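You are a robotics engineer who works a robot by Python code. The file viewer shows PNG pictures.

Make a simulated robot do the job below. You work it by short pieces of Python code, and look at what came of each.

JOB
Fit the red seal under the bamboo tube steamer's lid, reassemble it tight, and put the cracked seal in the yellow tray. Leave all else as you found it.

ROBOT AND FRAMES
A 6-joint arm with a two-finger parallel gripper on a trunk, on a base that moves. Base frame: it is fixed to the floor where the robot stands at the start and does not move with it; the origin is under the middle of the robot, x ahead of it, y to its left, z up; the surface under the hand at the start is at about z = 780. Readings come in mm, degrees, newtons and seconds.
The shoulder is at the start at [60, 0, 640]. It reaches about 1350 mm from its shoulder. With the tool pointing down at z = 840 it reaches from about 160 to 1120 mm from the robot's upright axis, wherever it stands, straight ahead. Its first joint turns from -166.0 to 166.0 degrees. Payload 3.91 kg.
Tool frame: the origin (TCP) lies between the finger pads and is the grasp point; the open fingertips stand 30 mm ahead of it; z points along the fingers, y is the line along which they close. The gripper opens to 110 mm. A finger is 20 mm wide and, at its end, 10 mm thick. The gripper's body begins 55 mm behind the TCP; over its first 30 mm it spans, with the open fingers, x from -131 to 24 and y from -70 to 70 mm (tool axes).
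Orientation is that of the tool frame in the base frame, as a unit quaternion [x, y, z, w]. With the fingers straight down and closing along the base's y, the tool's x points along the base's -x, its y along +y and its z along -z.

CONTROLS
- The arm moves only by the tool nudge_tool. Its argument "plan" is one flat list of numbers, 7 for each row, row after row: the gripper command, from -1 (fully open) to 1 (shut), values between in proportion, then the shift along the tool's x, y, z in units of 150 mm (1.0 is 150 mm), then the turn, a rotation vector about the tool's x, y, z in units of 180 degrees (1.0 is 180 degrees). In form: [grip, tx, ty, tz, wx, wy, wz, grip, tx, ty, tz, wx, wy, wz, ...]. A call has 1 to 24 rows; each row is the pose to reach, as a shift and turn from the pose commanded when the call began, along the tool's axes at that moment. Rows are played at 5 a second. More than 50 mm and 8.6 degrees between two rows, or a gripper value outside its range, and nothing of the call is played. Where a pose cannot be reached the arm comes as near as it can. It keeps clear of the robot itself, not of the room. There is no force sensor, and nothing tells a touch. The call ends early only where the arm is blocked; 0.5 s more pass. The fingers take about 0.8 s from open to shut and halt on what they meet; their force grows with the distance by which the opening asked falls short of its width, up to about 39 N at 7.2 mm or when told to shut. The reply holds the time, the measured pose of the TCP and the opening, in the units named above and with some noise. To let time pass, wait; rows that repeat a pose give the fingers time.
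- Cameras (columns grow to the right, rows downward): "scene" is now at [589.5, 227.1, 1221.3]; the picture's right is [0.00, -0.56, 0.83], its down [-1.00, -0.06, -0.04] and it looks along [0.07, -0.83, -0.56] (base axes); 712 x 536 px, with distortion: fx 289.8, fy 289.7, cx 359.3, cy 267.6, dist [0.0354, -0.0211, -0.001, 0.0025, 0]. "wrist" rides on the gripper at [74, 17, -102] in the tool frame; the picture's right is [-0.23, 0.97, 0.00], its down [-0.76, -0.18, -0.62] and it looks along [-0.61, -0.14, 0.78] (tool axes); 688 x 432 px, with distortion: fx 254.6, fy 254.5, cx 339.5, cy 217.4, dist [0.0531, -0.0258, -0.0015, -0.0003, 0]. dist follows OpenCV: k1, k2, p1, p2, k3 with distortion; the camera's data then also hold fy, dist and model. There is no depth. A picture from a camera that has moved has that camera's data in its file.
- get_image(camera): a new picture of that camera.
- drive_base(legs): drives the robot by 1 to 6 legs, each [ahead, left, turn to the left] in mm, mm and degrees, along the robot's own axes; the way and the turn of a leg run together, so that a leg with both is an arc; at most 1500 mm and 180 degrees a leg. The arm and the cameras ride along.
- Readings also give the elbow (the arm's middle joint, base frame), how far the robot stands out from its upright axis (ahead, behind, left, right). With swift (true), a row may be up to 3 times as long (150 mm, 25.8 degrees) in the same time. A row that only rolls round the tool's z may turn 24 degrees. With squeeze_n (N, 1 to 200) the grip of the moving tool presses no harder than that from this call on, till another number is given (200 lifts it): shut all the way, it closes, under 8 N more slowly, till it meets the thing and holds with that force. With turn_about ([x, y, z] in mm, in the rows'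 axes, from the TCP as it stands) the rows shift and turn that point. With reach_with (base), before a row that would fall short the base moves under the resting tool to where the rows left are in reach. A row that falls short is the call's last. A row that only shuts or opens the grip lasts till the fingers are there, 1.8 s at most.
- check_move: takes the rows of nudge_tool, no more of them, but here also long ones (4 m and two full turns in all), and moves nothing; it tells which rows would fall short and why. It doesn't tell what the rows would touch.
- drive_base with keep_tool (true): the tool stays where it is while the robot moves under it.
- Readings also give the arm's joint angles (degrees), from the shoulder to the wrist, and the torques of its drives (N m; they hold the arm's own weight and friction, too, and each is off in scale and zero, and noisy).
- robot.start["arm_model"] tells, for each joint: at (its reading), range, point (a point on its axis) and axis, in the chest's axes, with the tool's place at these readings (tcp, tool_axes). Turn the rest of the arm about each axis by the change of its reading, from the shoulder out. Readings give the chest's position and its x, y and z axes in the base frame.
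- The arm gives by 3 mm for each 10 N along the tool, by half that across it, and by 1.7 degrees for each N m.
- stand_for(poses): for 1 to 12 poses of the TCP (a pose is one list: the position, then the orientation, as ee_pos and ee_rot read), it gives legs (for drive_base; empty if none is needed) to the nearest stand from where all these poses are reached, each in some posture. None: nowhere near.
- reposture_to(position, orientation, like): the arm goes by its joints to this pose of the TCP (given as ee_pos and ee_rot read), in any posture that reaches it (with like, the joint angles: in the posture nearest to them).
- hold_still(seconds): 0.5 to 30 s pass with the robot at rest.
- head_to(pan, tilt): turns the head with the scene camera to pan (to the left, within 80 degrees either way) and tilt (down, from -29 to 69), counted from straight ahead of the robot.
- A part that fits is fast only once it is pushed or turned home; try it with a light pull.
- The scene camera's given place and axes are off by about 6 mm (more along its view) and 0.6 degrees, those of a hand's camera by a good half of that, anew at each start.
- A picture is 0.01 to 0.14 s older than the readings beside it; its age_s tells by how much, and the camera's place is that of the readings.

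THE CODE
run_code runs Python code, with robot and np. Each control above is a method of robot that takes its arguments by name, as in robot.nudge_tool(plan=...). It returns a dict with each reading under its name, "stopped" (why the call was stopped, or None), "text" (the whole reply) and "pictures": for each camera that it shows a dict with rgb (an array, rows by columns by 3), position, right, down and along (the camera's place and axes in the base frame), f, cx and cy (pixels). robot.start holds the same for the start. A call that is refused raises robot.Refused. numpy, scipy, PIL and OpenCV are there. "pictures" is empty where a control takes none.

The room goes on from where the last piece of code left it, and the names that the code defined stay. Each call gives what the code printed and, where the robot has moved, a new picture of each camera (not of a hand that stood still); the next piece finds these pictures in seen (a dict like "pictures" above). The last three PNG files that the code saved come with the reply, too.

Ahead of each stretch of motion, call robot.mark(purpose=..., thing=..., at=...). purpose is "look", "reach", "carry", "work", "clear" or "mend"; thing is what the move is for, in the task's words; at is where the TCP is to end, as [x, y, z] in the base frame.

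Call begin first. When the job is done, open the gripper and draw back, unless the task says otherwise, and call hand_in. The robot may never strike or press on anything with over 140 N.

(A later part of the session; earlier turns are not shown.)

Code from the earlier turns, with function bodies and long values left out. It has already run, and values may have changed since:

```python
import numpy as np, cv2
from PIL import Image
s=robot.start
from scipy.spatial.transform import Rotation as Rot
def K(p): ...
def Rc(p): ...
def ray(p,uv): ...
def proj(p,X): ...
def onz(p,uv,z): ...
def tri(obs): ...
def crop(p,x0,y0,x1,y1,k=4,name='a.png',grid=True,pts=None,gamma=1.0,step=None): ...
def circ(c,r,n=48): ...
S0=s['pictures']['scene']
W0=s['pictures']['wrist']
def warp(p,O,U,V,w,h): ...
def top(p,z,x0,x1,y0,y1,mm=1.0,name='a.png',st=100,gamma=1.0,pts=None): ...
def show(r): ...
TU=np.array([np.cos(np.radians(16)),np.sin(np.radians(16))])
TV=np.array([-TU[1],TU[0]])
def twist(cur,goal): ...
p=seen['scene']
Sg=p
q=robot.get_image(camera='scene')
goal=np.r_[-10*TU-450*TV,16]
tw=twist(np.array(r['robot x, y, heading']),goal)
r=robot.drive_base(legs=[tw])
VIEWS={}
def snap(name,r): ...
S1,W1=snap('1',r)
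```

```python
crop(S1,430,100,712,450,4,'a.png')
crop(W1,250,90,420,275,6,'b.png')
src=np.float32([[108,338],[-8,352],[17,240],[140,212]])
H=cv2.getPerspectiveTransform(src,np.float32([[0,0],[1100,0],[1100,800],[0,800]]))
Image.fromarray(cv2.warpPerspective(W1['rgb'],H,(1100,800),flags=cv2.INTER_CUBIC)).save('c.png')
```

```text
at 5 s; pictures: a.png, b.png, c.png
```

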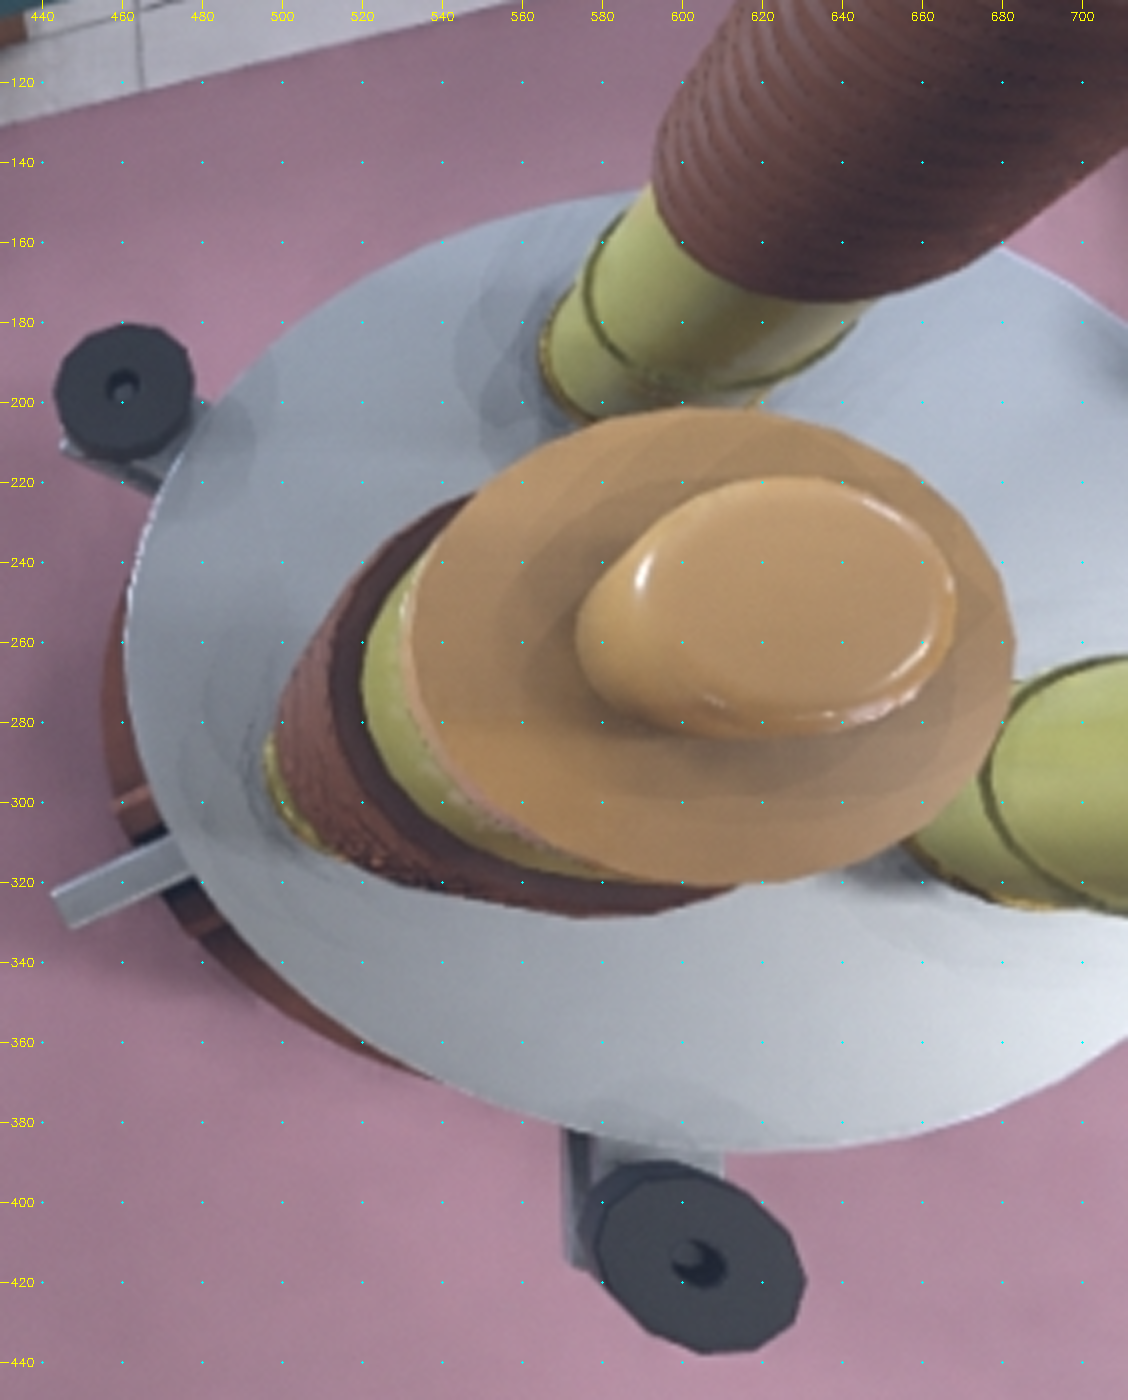

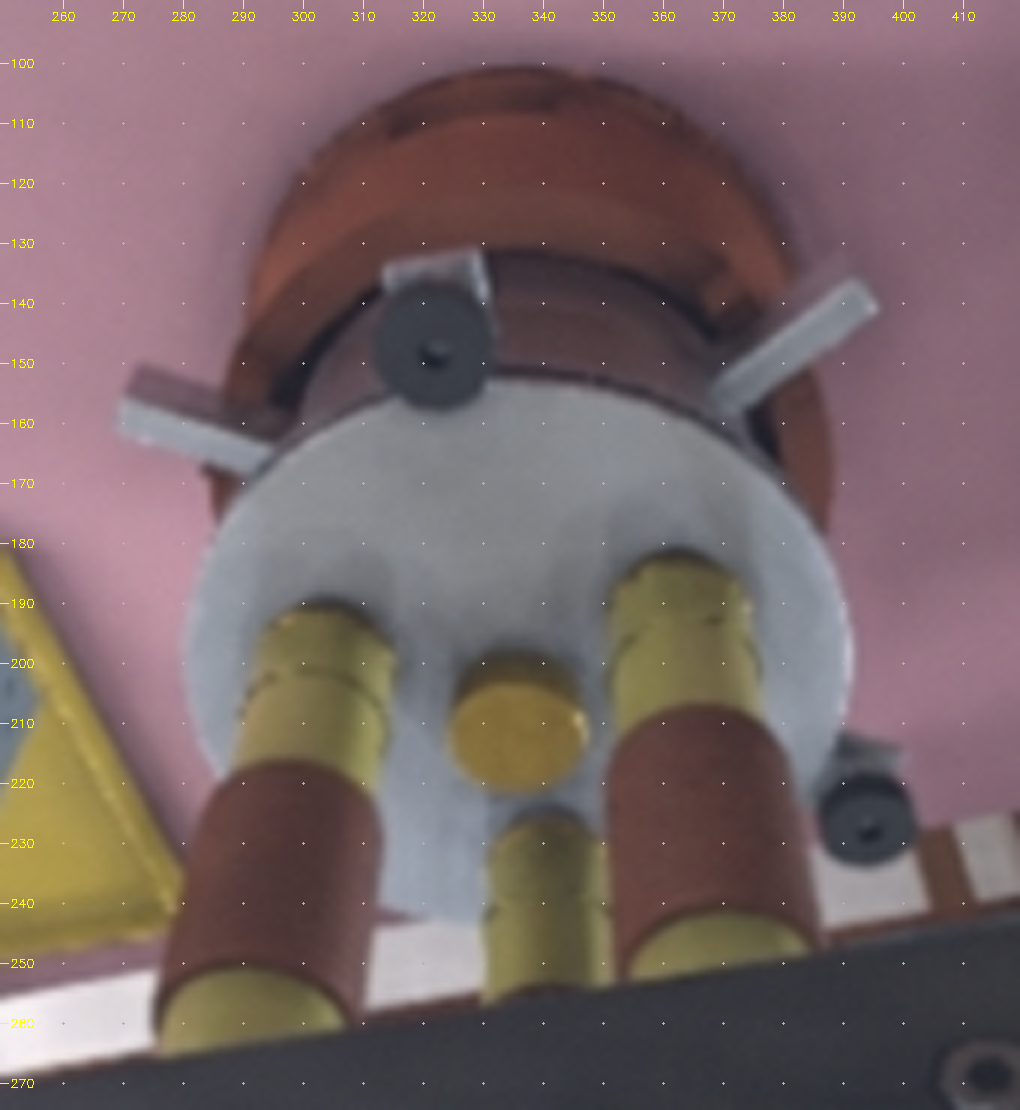

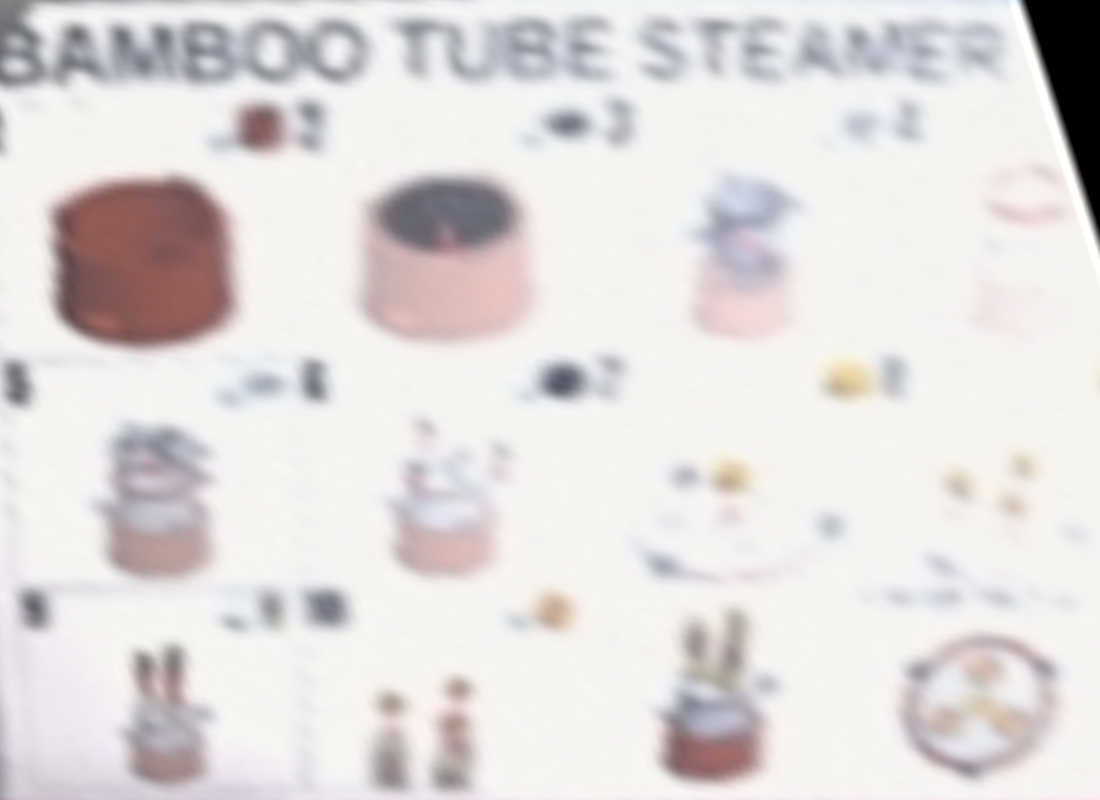

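```python
A=np.array
for n,o in [('nutA',[(S0,(278.7,323.7)),(W0,(129.5,201)),(S1,(604,415)),(W1,(322.3,148.5))]),
 ('nutB',[(S0,(180,191)),(W0,(245.5,248.5)),(S1,(460,196)),(W1,(394,227.5))]),
 ('brass',[(S0,(268.5,238.5)),(W1,(336,212))]),
 ('tubeL top',[(S0,(358.5,259)),(S1,(628,249))]),
 ('tubeR top',[(S0,(405.5,248.5)),(W0,(79.5,334))]),
 ('card BL',[(S0,(356,208)),(W0,(110,266)),(W1,(140,212))]),
 ('card BR',[(S0,(408,202)),(W0,(42,302)),(W1,(17,240))]),
 ('card TL',[(S0,(428.5,132.5)),(W1,(112,338))]),
 ('tray near right',[(S0,(338,218)),(W1,(171,198))]),
 ('table far left',[(S1,(373,146)),(W1,(445,221)),(Sg,(511,150))]),
 ]:
    print(n,tri([(p,A(u)) for p,u in o]))
crop(W1,0,70,200,370,4,'a.png')
```

```text
nutA (array([545. , -36.6, 923. ]), [array([ 5.2, -1.3]), array([-0.3, -0.5]), array([-9.6, -8. ]), array([-0.1, -2.9])])
nutB (array([684.7,  87.4, 918. ]), [array([6.4, 1.9]), array([ 3.3, -0.1]), array([1.2, 1.4]), array([ 1. , -0.2])])
brass (array([654.3, -13. , 919.9]), [array([ 0.9, -0.8]), array([ 0.5, -0.8])])
tubeL top (array([ 617.7,   16.3, 1078.5]), [array([ 0.7, -2.5]), array([-3.3,  7.3])])
tubeR top (array([ 634.2,  -67.4, 1082.4]), [array([-1.3, -0.1]), array([-1.3,  1. ])])
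card BL (array([ 846.7, -519.7,  703.1]), [array([ 0.1, -0.4]), array([-0.5,  0.4]), array([ 0.4, -0.8])])
card BR (array([ 960. , -905. ,  707.6]), [array([0.1, 0.1]), array([0.2, 1.6]), array([ 0.4, -2.1])])
card TL (array([1002.2, -493.1,  957.1]), [array([ 1.2, -0.6]), array([ 1. , -1.6])])
tray near right (array([ 792.6, -419.8,  710.6]), [array([ 0.4, -0.3]), array([ 0.3, -0.5])])
table far left (array([826.7, 283.2, 720.7]), [array([ 1.9, -0.1]), array([0.8, 1.2]), array([-0.8,  2.6])])
at 5 s; pictures: a.png
```

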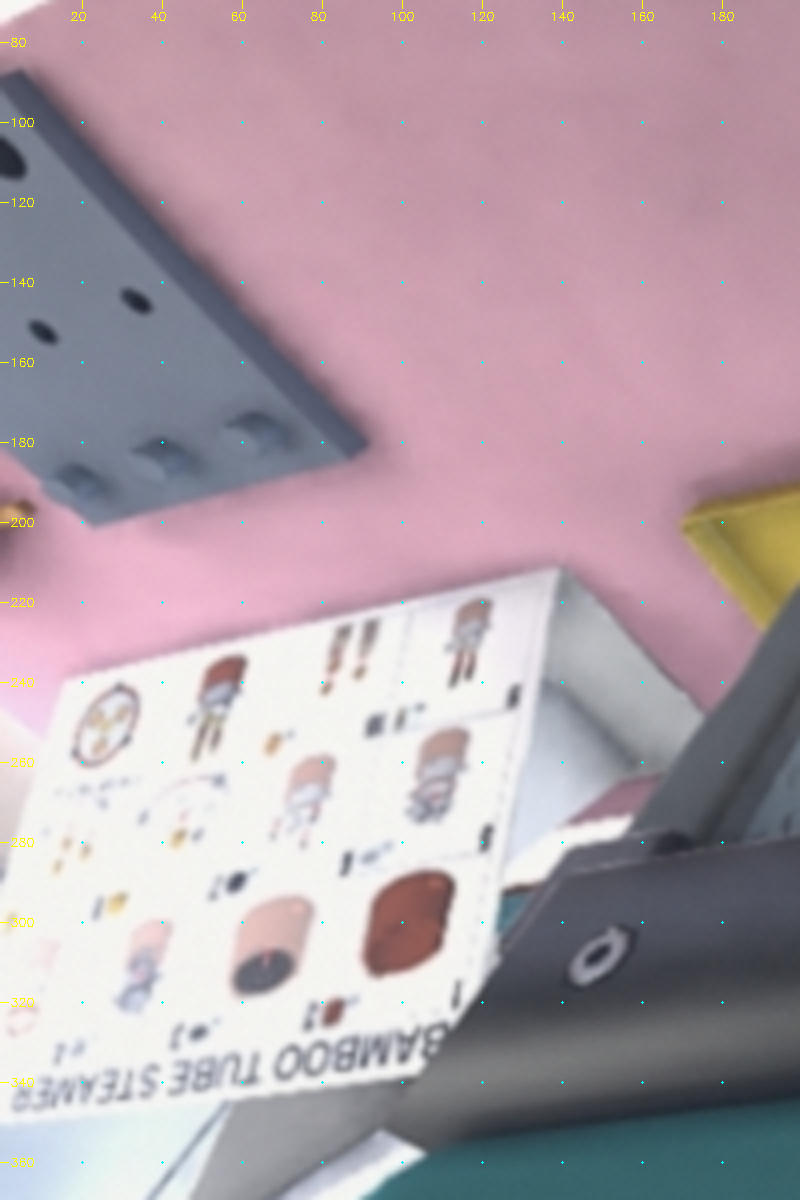

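```python
from scipy.interpolate import PchipInterpolator
def T2B(u,v,z): return np.r_[u*TU+v*TV,z]
def B2T(X): X=np.array(X); return np.r_[X[:2]@TU,X[:2]@TV,X[2]]
RD=Rot.from_quat([0,1,0,0])
def Ryaw(yaw,pitch=0,roll=0):
    # yaw: base azimuth of the head side (tool -x); pitch>0: fingers lean toward the head side
    return Rot.from_euler('z',yaw,degrees=True)*Rot.from_euler('y',-pitch,degrees=True)*Rot.from_euler('x',roll,degrees=True)*RD
CMD={'p':np.array(r['ee_pos']),'R':Rot.from_quat(r['ee_rot']),'g':-1.0}
def gw(w): return float(np.clip(1-2*w/110.,-1,1))
LAST=[r]
def rows_for(wps,step=45,astep=8,ease=True):
    P=[CMD['p']];RV=[np.zeros(3)];G=[CMD['g']];Rp=CMD['R']
    for w in wps:
        P.append(np.array(w[0],float) if w[0] is not None else P[-1])
        Rn=w[1] if len(w)>1 and w[1] is not None else Rp
        RV.append(RV[-1]+np.degrees((Rn*Rp.inv()).as_rotvec())); Rp=Rn
        G.append(w[2] if len(w)>2 and w[2] is not None else G[-1])
    Rs=[CMD['R']]
    for w in wps: Rs.append(w[1] if len(w)>1 and w[1] is not None else Rs[-1])
    P=np.array(P);RV=np.array(RV);G=np.array(G)
    stp=[(w[3] if len(w)>3 else step) for w in wps]
    d=np.maximum(np.maximum(np.linalg.norm(np.diff(P,axis=0),axis=1)/stp,np.linalg.norm(np.diff(RV,axis=0),axis=1)/astep),0.3)
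    t=np.r_[0,np.cumsum(d)]
    fP=PchipInterpolator(t,P);fG=PchipInterpolator(t,G)
    def fR(x):
        i=min(max(np.searchsorted(t,x)-1,0),len(wps)-1); a=(x-t[i])/(t[i+1]-t[i])
        return Rot.from_rotvec(a*(Rs[i+1]*Rs[i].inv()).as_rotvec())*Rs[i]
    n=max(1,int(np.ceil(t[-1]-1e-6)))
    while True:
        if ease and n>=3:
            w=np.ones(n+1);w[0]=.5;w[-1]=.5
        else: w=np.ones(n)
        x=np.cumsum(w)/w.sum()*t[-1]
        pp=fP(x);rr=[fR(a) for a in x];gg=fG(x)
        dp=np.linalg.norm(np.diff(np.r_[[CMD['p']],pp],axis=0),axis=1).max()
        da=max(np.degrees((b*a.inv()).magnitude()) for a,b in zip([CMD['R']]+rr[:-1],rr))
        if dp<49.5 and da<8.5: break
        n+=1
    return list(zip(pp,rr,gg))
def plan_of(rows):
    pl=[];Ri=CMD['R'].inv()
    for p,R,g in rows:
        pl+= [float(np.clip(g,-1,1))]+list(map(float,Ri.apply(p-CMD['p'])/150))+list(map(float,(Ri*R).as_rotvec()/np.pi))
    return pl
def play(rows,quiet=False,**kw):
    while rows:
        ch,rows=rows[:24],rows[24:]
        r=robot.nudge_tool(plan=plan_of(ch),**kw); LAST[0]=r
        CMD['p'],CMD['R'],CMD['g']=np.array(ch[-1][0]),ch[-1][1],float(ch[-1][2])
        e=np.array(r['ee_pos'])-CMD['p']; ea=np.degrees((Rot.from_quat(r['ee_rot'])*CMD['R'].inv()).as_rotvec())
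        if not quiet or r['stopped']: print('t',r['t'],'pos',r['ee_pos'],'err',e,ea,'w',r['width'],'J',r['joint angles'],'tq',r['joint torques'],'stop',r['stopped'])
        if r['stopped']:
            print(r['text']); raise RuntimeError('stopped')
    return r
def go(*wps,step=45,astep=8,**kw): return play(rows_for(list(wps),step,astep),**kw)
def chk(*wps):
    rows=rows_for(list(wps)); k=max(1,int(np.ceil(len(rows)/24)))
    rr=rows[::-1][::k][::-1]
    print(len(rows),robot.check_move(plan=plan_of(rr))['text'])
R16=Ryaw(16)
wp=[(T2B(440,-380,1135),R16),(T2B(405,-935,955),R16)]
chk(*wp)
robot.mark(purpose='look',thing='card, rack and red seal',at=list(T2B(405,-935,955)))
r=robot.head_to(pan=0,tilt=-29)
r=go(*wp)
S2,W2=snap('2',r); print(S2['position'],W2['position'])
```

```text
20 every row is in reach
t 11.2 pos [649.0, -788.1, 954.8] err [ 2.  -1.  -0.2] [-0.   0.1  0.1] w 109.9 J [53.5, 0.7, 0.0, 101.5, 0.0, 77.7, -53.5] tq [-1.05, -26.77, -0.03, -19.18, -0.08, -0.24, 0.07] stop None
[ 795.9 -745.6 1012.1] [ 572.1 -792.  1056.6]
at 11 s; pictures: scene, wrist
```

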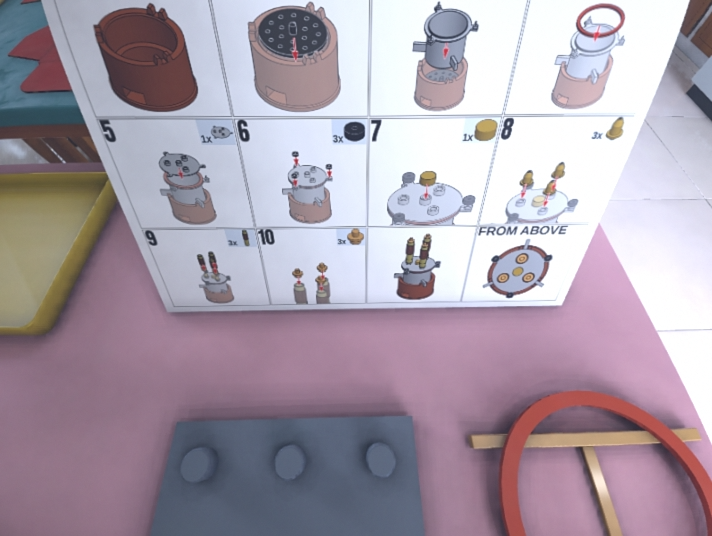

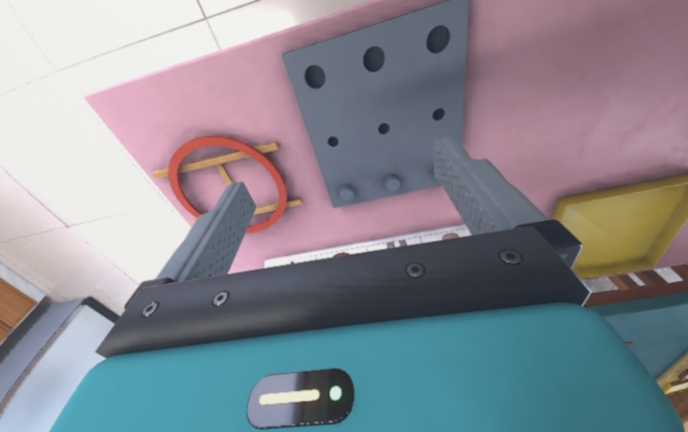

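```python
def avg(cam,n=6):
    ps=[robot.get_image(camera=cam)['pictures'][cam] for _ in range(n)]
    p=dict(ps[0]); p['rgb']=np.mean([q['rgb'].astype(float) for q in ps],0).round().astype(np.uint8)
    for k in ('position','right','down','along'): p[k]=np.mean([q[k] for q in ps],0)
    print('spread',np.std([q['position'] for q in ps],0), np.abs(ps[0]['rgb'].astype(float)-ps[1]['rgb']).mean())
    return p
S2=avg('scene');VIEWS['2']['scene']=S2
crop(S2,360,0,660,230,5,'a.png',grid=False)
crop(S2,100,115,380,310,5,'b.png',grid=False)
crop(S2,365,115,640,310,5,'c.png',grid=False)
```

```text
spread [0. 0. 0.] 0.7520132833025882
at 11 s; pictures: a.png, b.png, c.png
```

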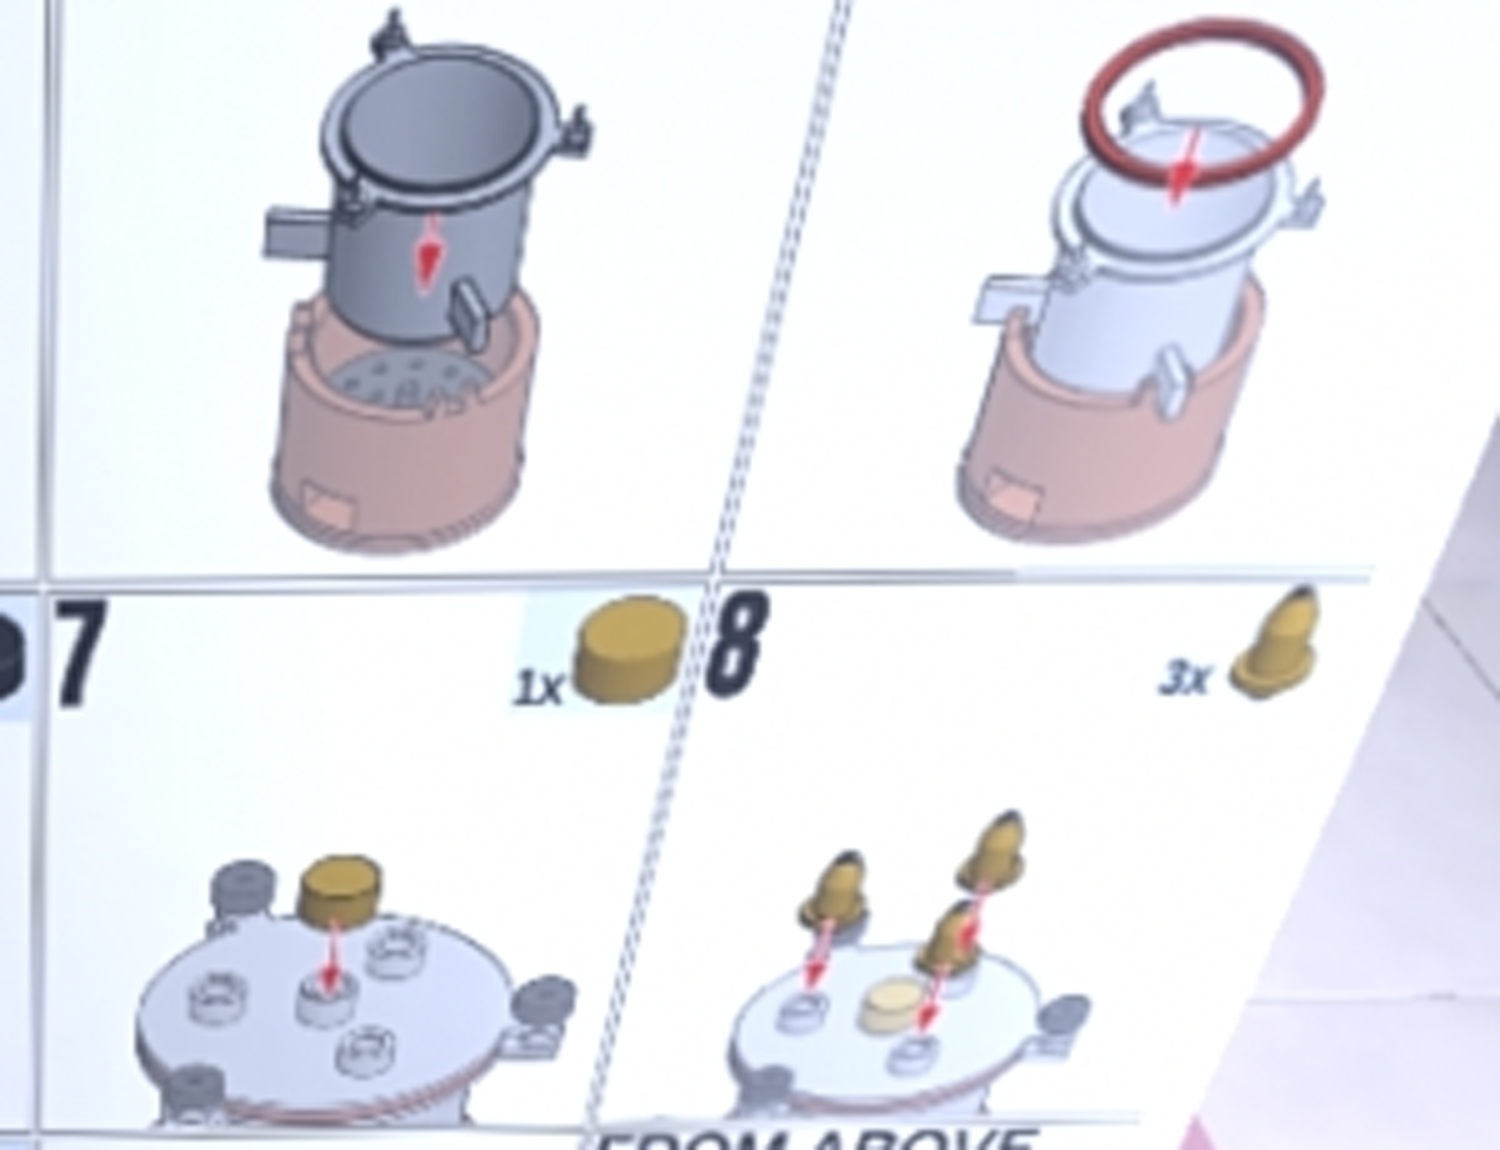

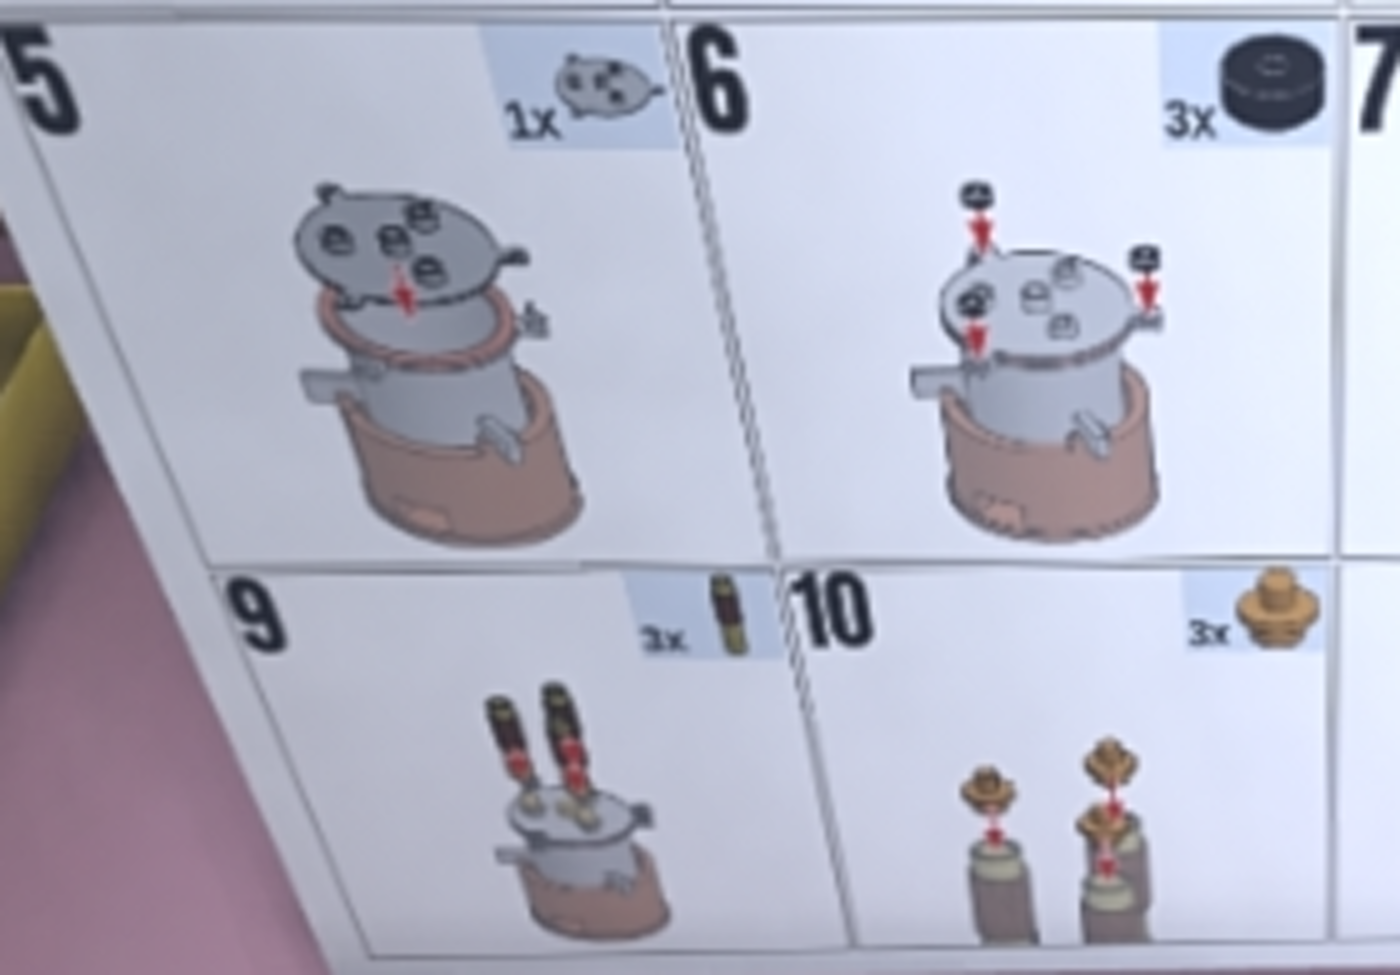

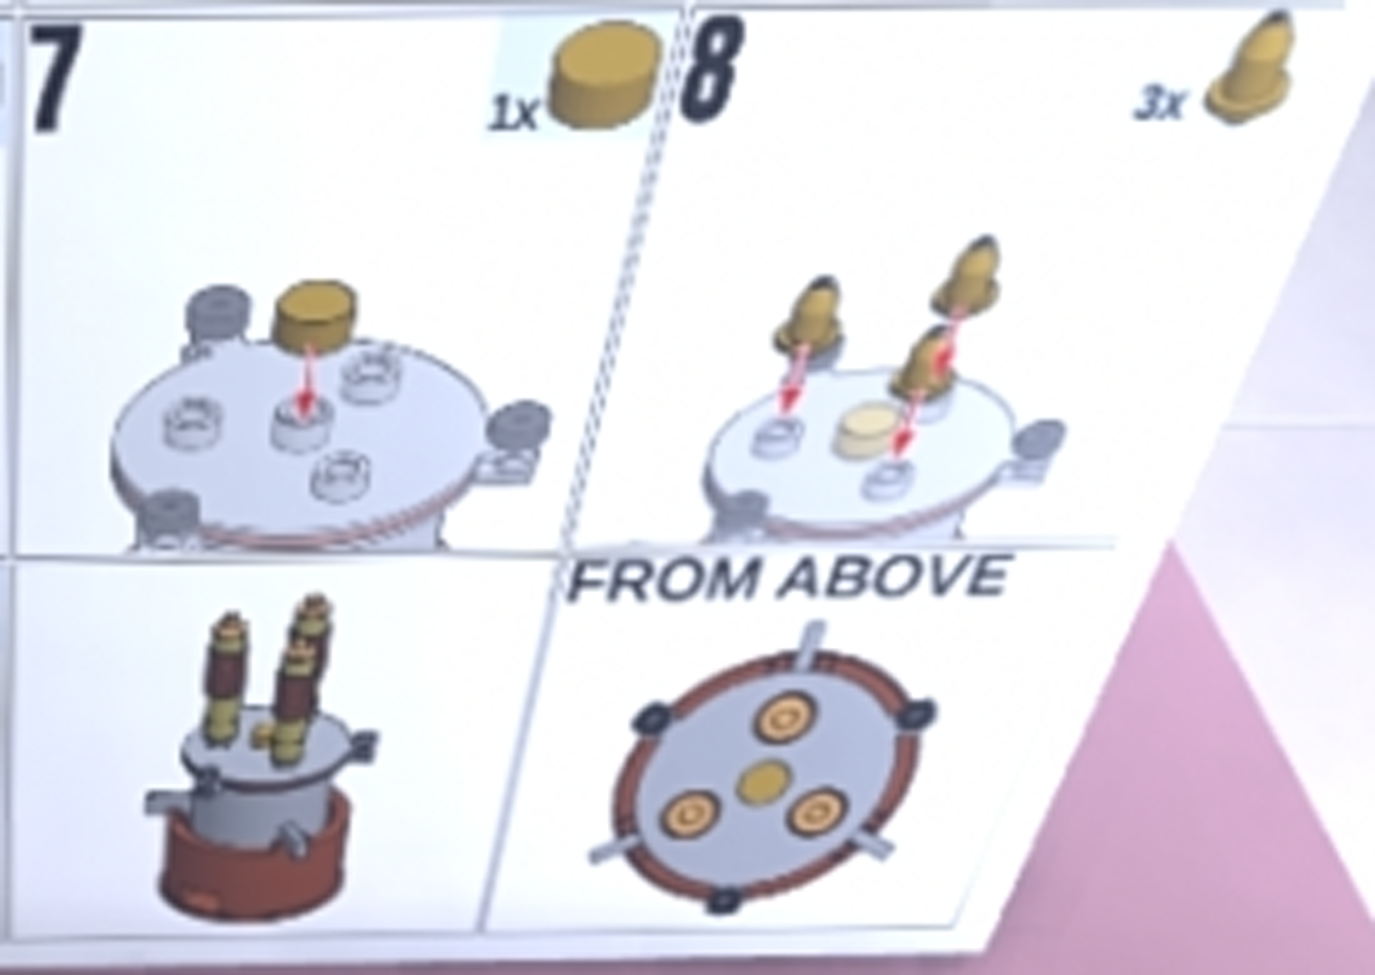

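```python
W2=avg('wrist');VIEWS['2']['wrist']=W2
robot.mark(purpose='look',thing='rack and red seal',at=list(CMD['p']))
r=robot.head_to(pan=0,tilt=24); show(r); print(r['head pan, tilt'])
def snap(name,r=None,n=4):
    r=r or LAST[0]
    d={'pos':np.array(r['ee_pos']),'rot':np.array(r['ee_rot']),'width':r['width'],'head':r['head pan, tilt'],'base':r['robot x, y, heading'],'cmd':dict(CMD),'J':r['joint angles']}
    for c in ('scene','wrist'):
        ps=[robot.get_image(camera=c)['pictures'][c] for _ in range(n)]
        p=dict(ps[-1]); p['rgb']=np.mean([q['rgb'].astype(float) for q in ps],0).round().astype(np.uint8); p['cam']=c; p['view']=name
        d[c]=p
    VIEWS[name]=d; return d['scene'],d['wrist']
S3,W3=snap('3',r)
for n,v in VIEWS.items():
    R=Rot.from_quat(v['rot'])
    for c in ('scene','wrist'):
        v[c]['cam']=c; v[c]['view']=n
        print(n,c,R.inv().apply(v[c]['position']-v['pos']),R.inv().apply(v[c]['along'])*100)
crop(W3,140,0,490,260,4,'a.png')
crop(S3,0,0,712,536,2,'b.png',step=50)
```

```text
spread [0. 0. 0.] 4.078943708728108
{'t': 12.8, 'ee_pos': [649.1, -788.1, 954.7], 'ee_rot': [-0.14, 0.99, 0.0, -0.001], 'width': 109.9, 'joint angles': [53.5, 0.7, 0.0, 101.5, 0.0, 77.7, -53.5], 'robot x, y, heading': [114.7, -440.8, 16.2], 'stopped': None}
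[0.0, 24.0]
0 scene [-116.7  -77.   -76.2] [ -7.2 -82.6  55.9]
0 wrist [  74.5   18.8 -100.9] [-60.6 -14.2  78.3]
1 scene [-123.1   34.2  -46.2] [-13.8  37.1  91.8]
1 wrist [  73.4   15.6 -102.9] [-60.8 -14.   78.1]
2 scene [-152.8    0.1  -57.6] [-48.1   0.1  87.7]
2 wrist [  75.2   17.6 -101.6] [-60.8 -14.1  78.1]
3 scene [-68.7   0.2 -31.9] [40.6  0.1 91.4]
3 wrist [  75.2   17.6 -101.6] [-60.8 -14.1  78.2]
at 13 s; pictures: scene, wrist, a.png, b.png
```

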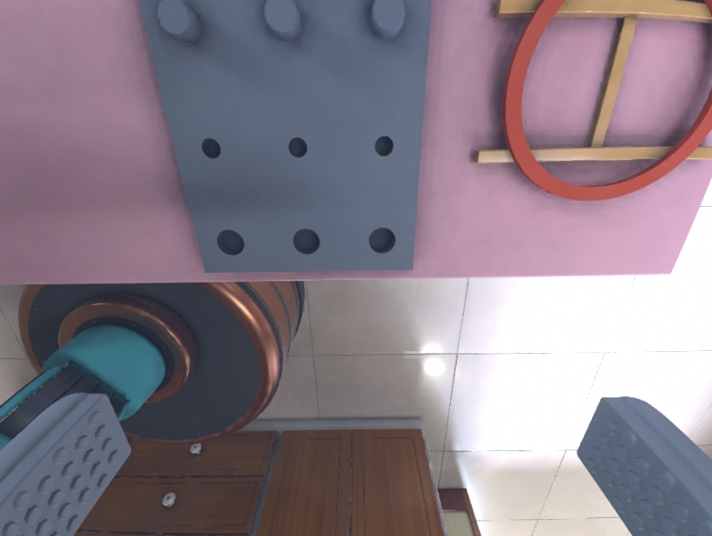

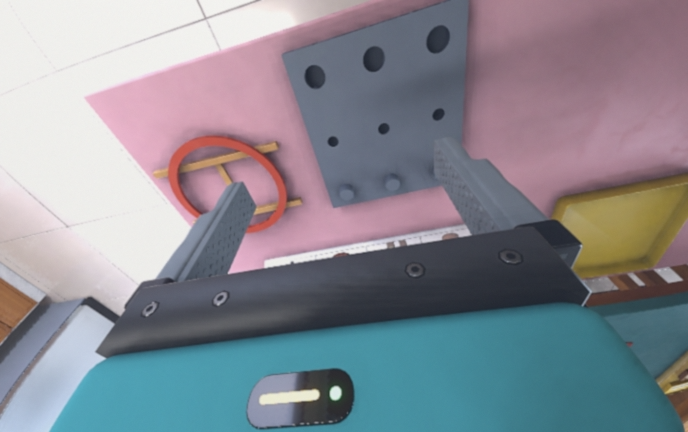

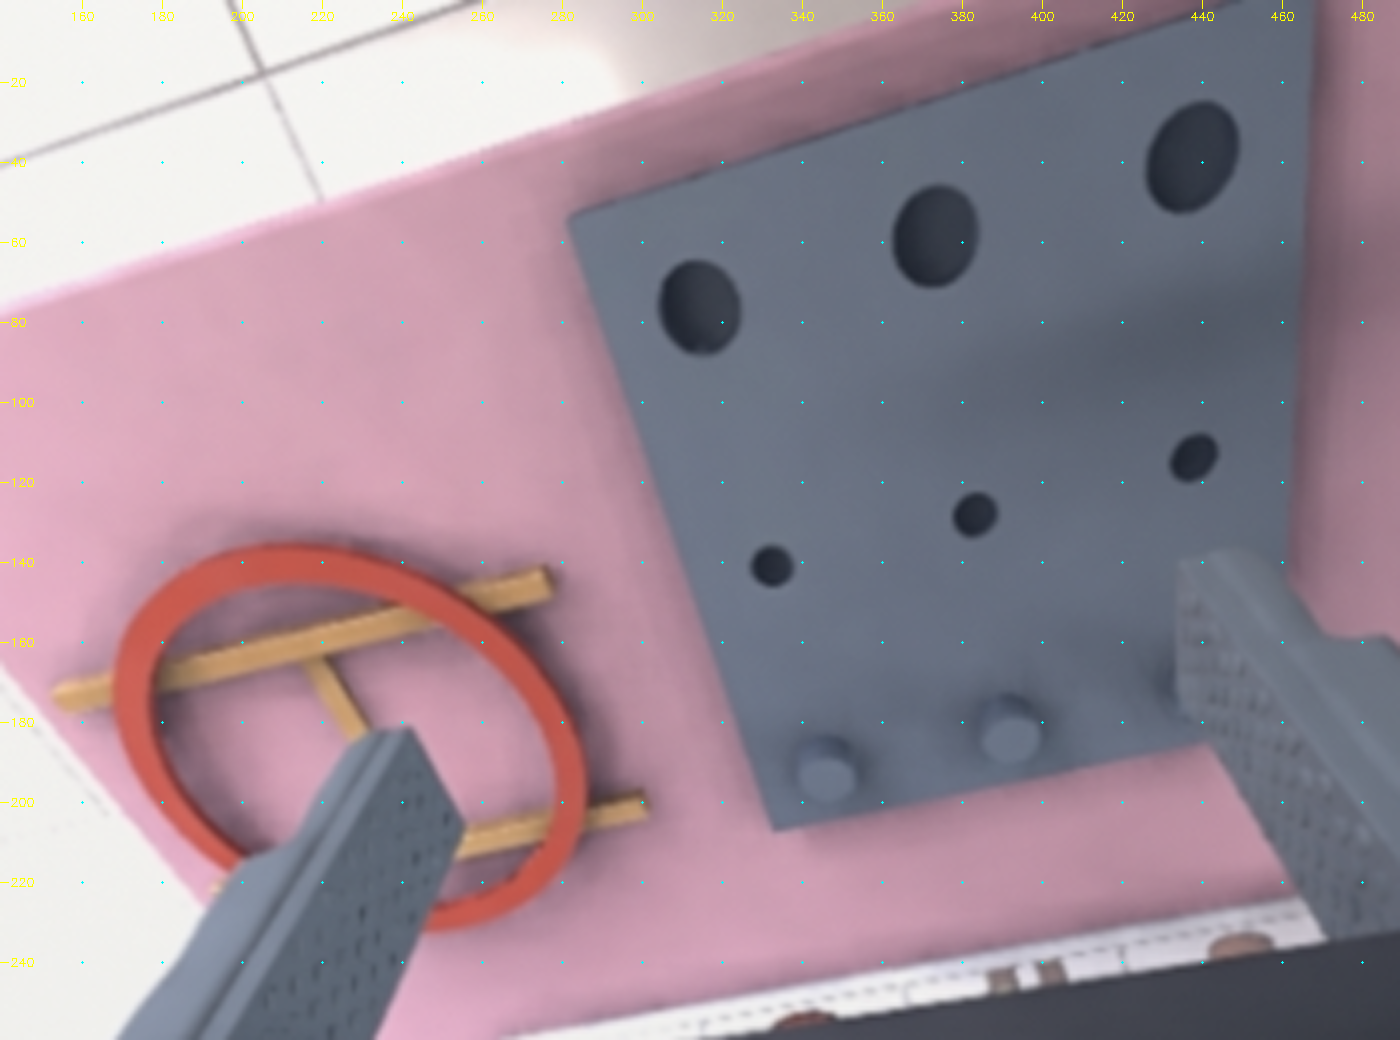

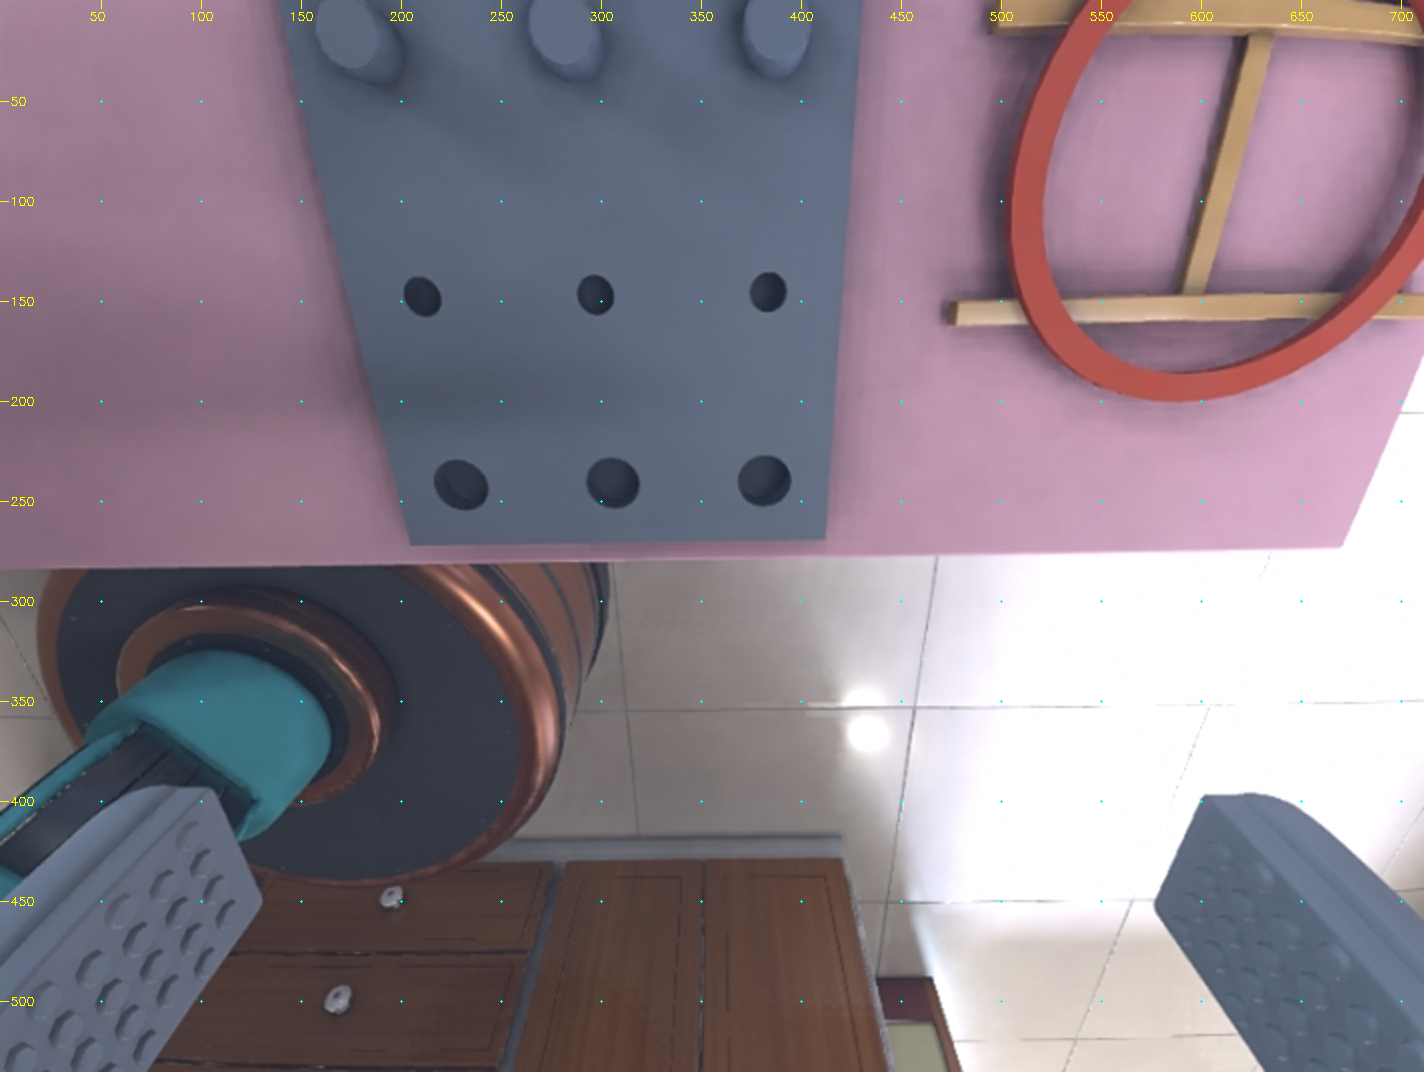

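```python
def tiles(items,k=8,half=18,name='a.png',cols=4,gamma=1.0,pts=None):
    ims=[]
    for it in items:
        p,(u,v)=it[0],it[1]; x0,y0=int(round(u))-half,int(round(v))-half
        pad=cv2.copyMakeBorder(p['rgb'],100,100,100,100,cv2.BORDER_CONSTANT)
        im=pad[y0+100:y0+100+2*half,x0+100:x0+100+2*half].astype(float)
        lo,hi=np.percentile(im,0.5),np.percentile(im,99.5); im=np.clip((im-lo)/(hi-lo+1e-6),0,1)**gamma*255
        im=cv2.resize(im.astype(np.uint8),None,fx=k,fy=k,interpolation=cv2.INTER_CUBIC)
        st=5 if k>=8 else 10 if k>=4 else 20
        for x in range(x0,x0+2*half):
            if x%st==0:
                X=int((x-x0+.5)*k); cv2.line(im,(X,0),(X,5),(255,255,0),1)
                if x%(2*st)==0: cv2.putText(im,str(x),(X-12,16),0,.38,(255,255,0),1)
        for y in range(y0,y0+2*half):
            if y%st==0:
                Y=int((y-y0+.5)*k); cv2.line(im,(0,Y),(5,Y),(255,255,0),1)
                if y%(2*st)==0: cv2.putText(im,str(y),(6,Y+4),0,.38,(255,255,0),1)
        mk=[((u,v),(255,0,0))] if len(it)<3 else [(q,(0,255,0)) for q in it[2]]
        for q,c in mk:
            if np.isfinite(q).all(): cv2.circle(im,(int((q[0]-x0+.5)*k),int((q[1]-y0+.5)*k)),1 if len(it)>=3 else 2,c,-1)
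        ims.append(cv2.copyMakeBorder(im,1,1,1,1,cv2.BORDER_CONSTANT))
    while len(ims)%cols: ims.append(np.zeros_like(ims[0]))
    Image.fromarray(np.vstack([np.hstack(ims[i:i+cols]) for i in range(0,len(ims),cols)])).save(name)
tiles([(S3,(104,394)),(S3,(130.5,450)),(S3,(601.5,398)),(S3,(577,452)),(W3,(242,181.5)),(W3,(256,206)),(W3,(434,141)),(W3,(434,176)),
       (S3,(204.5,272)),(S3,(412.5,269)),(W3,(281.5,53.5)),(W3,(333,207)),(S2,(177,421.5)),(S2,(412,416)),(S3,(671,273)),(W3,(85,97))],k=9)
```

```text
at 13 s; pictures: a.png
```

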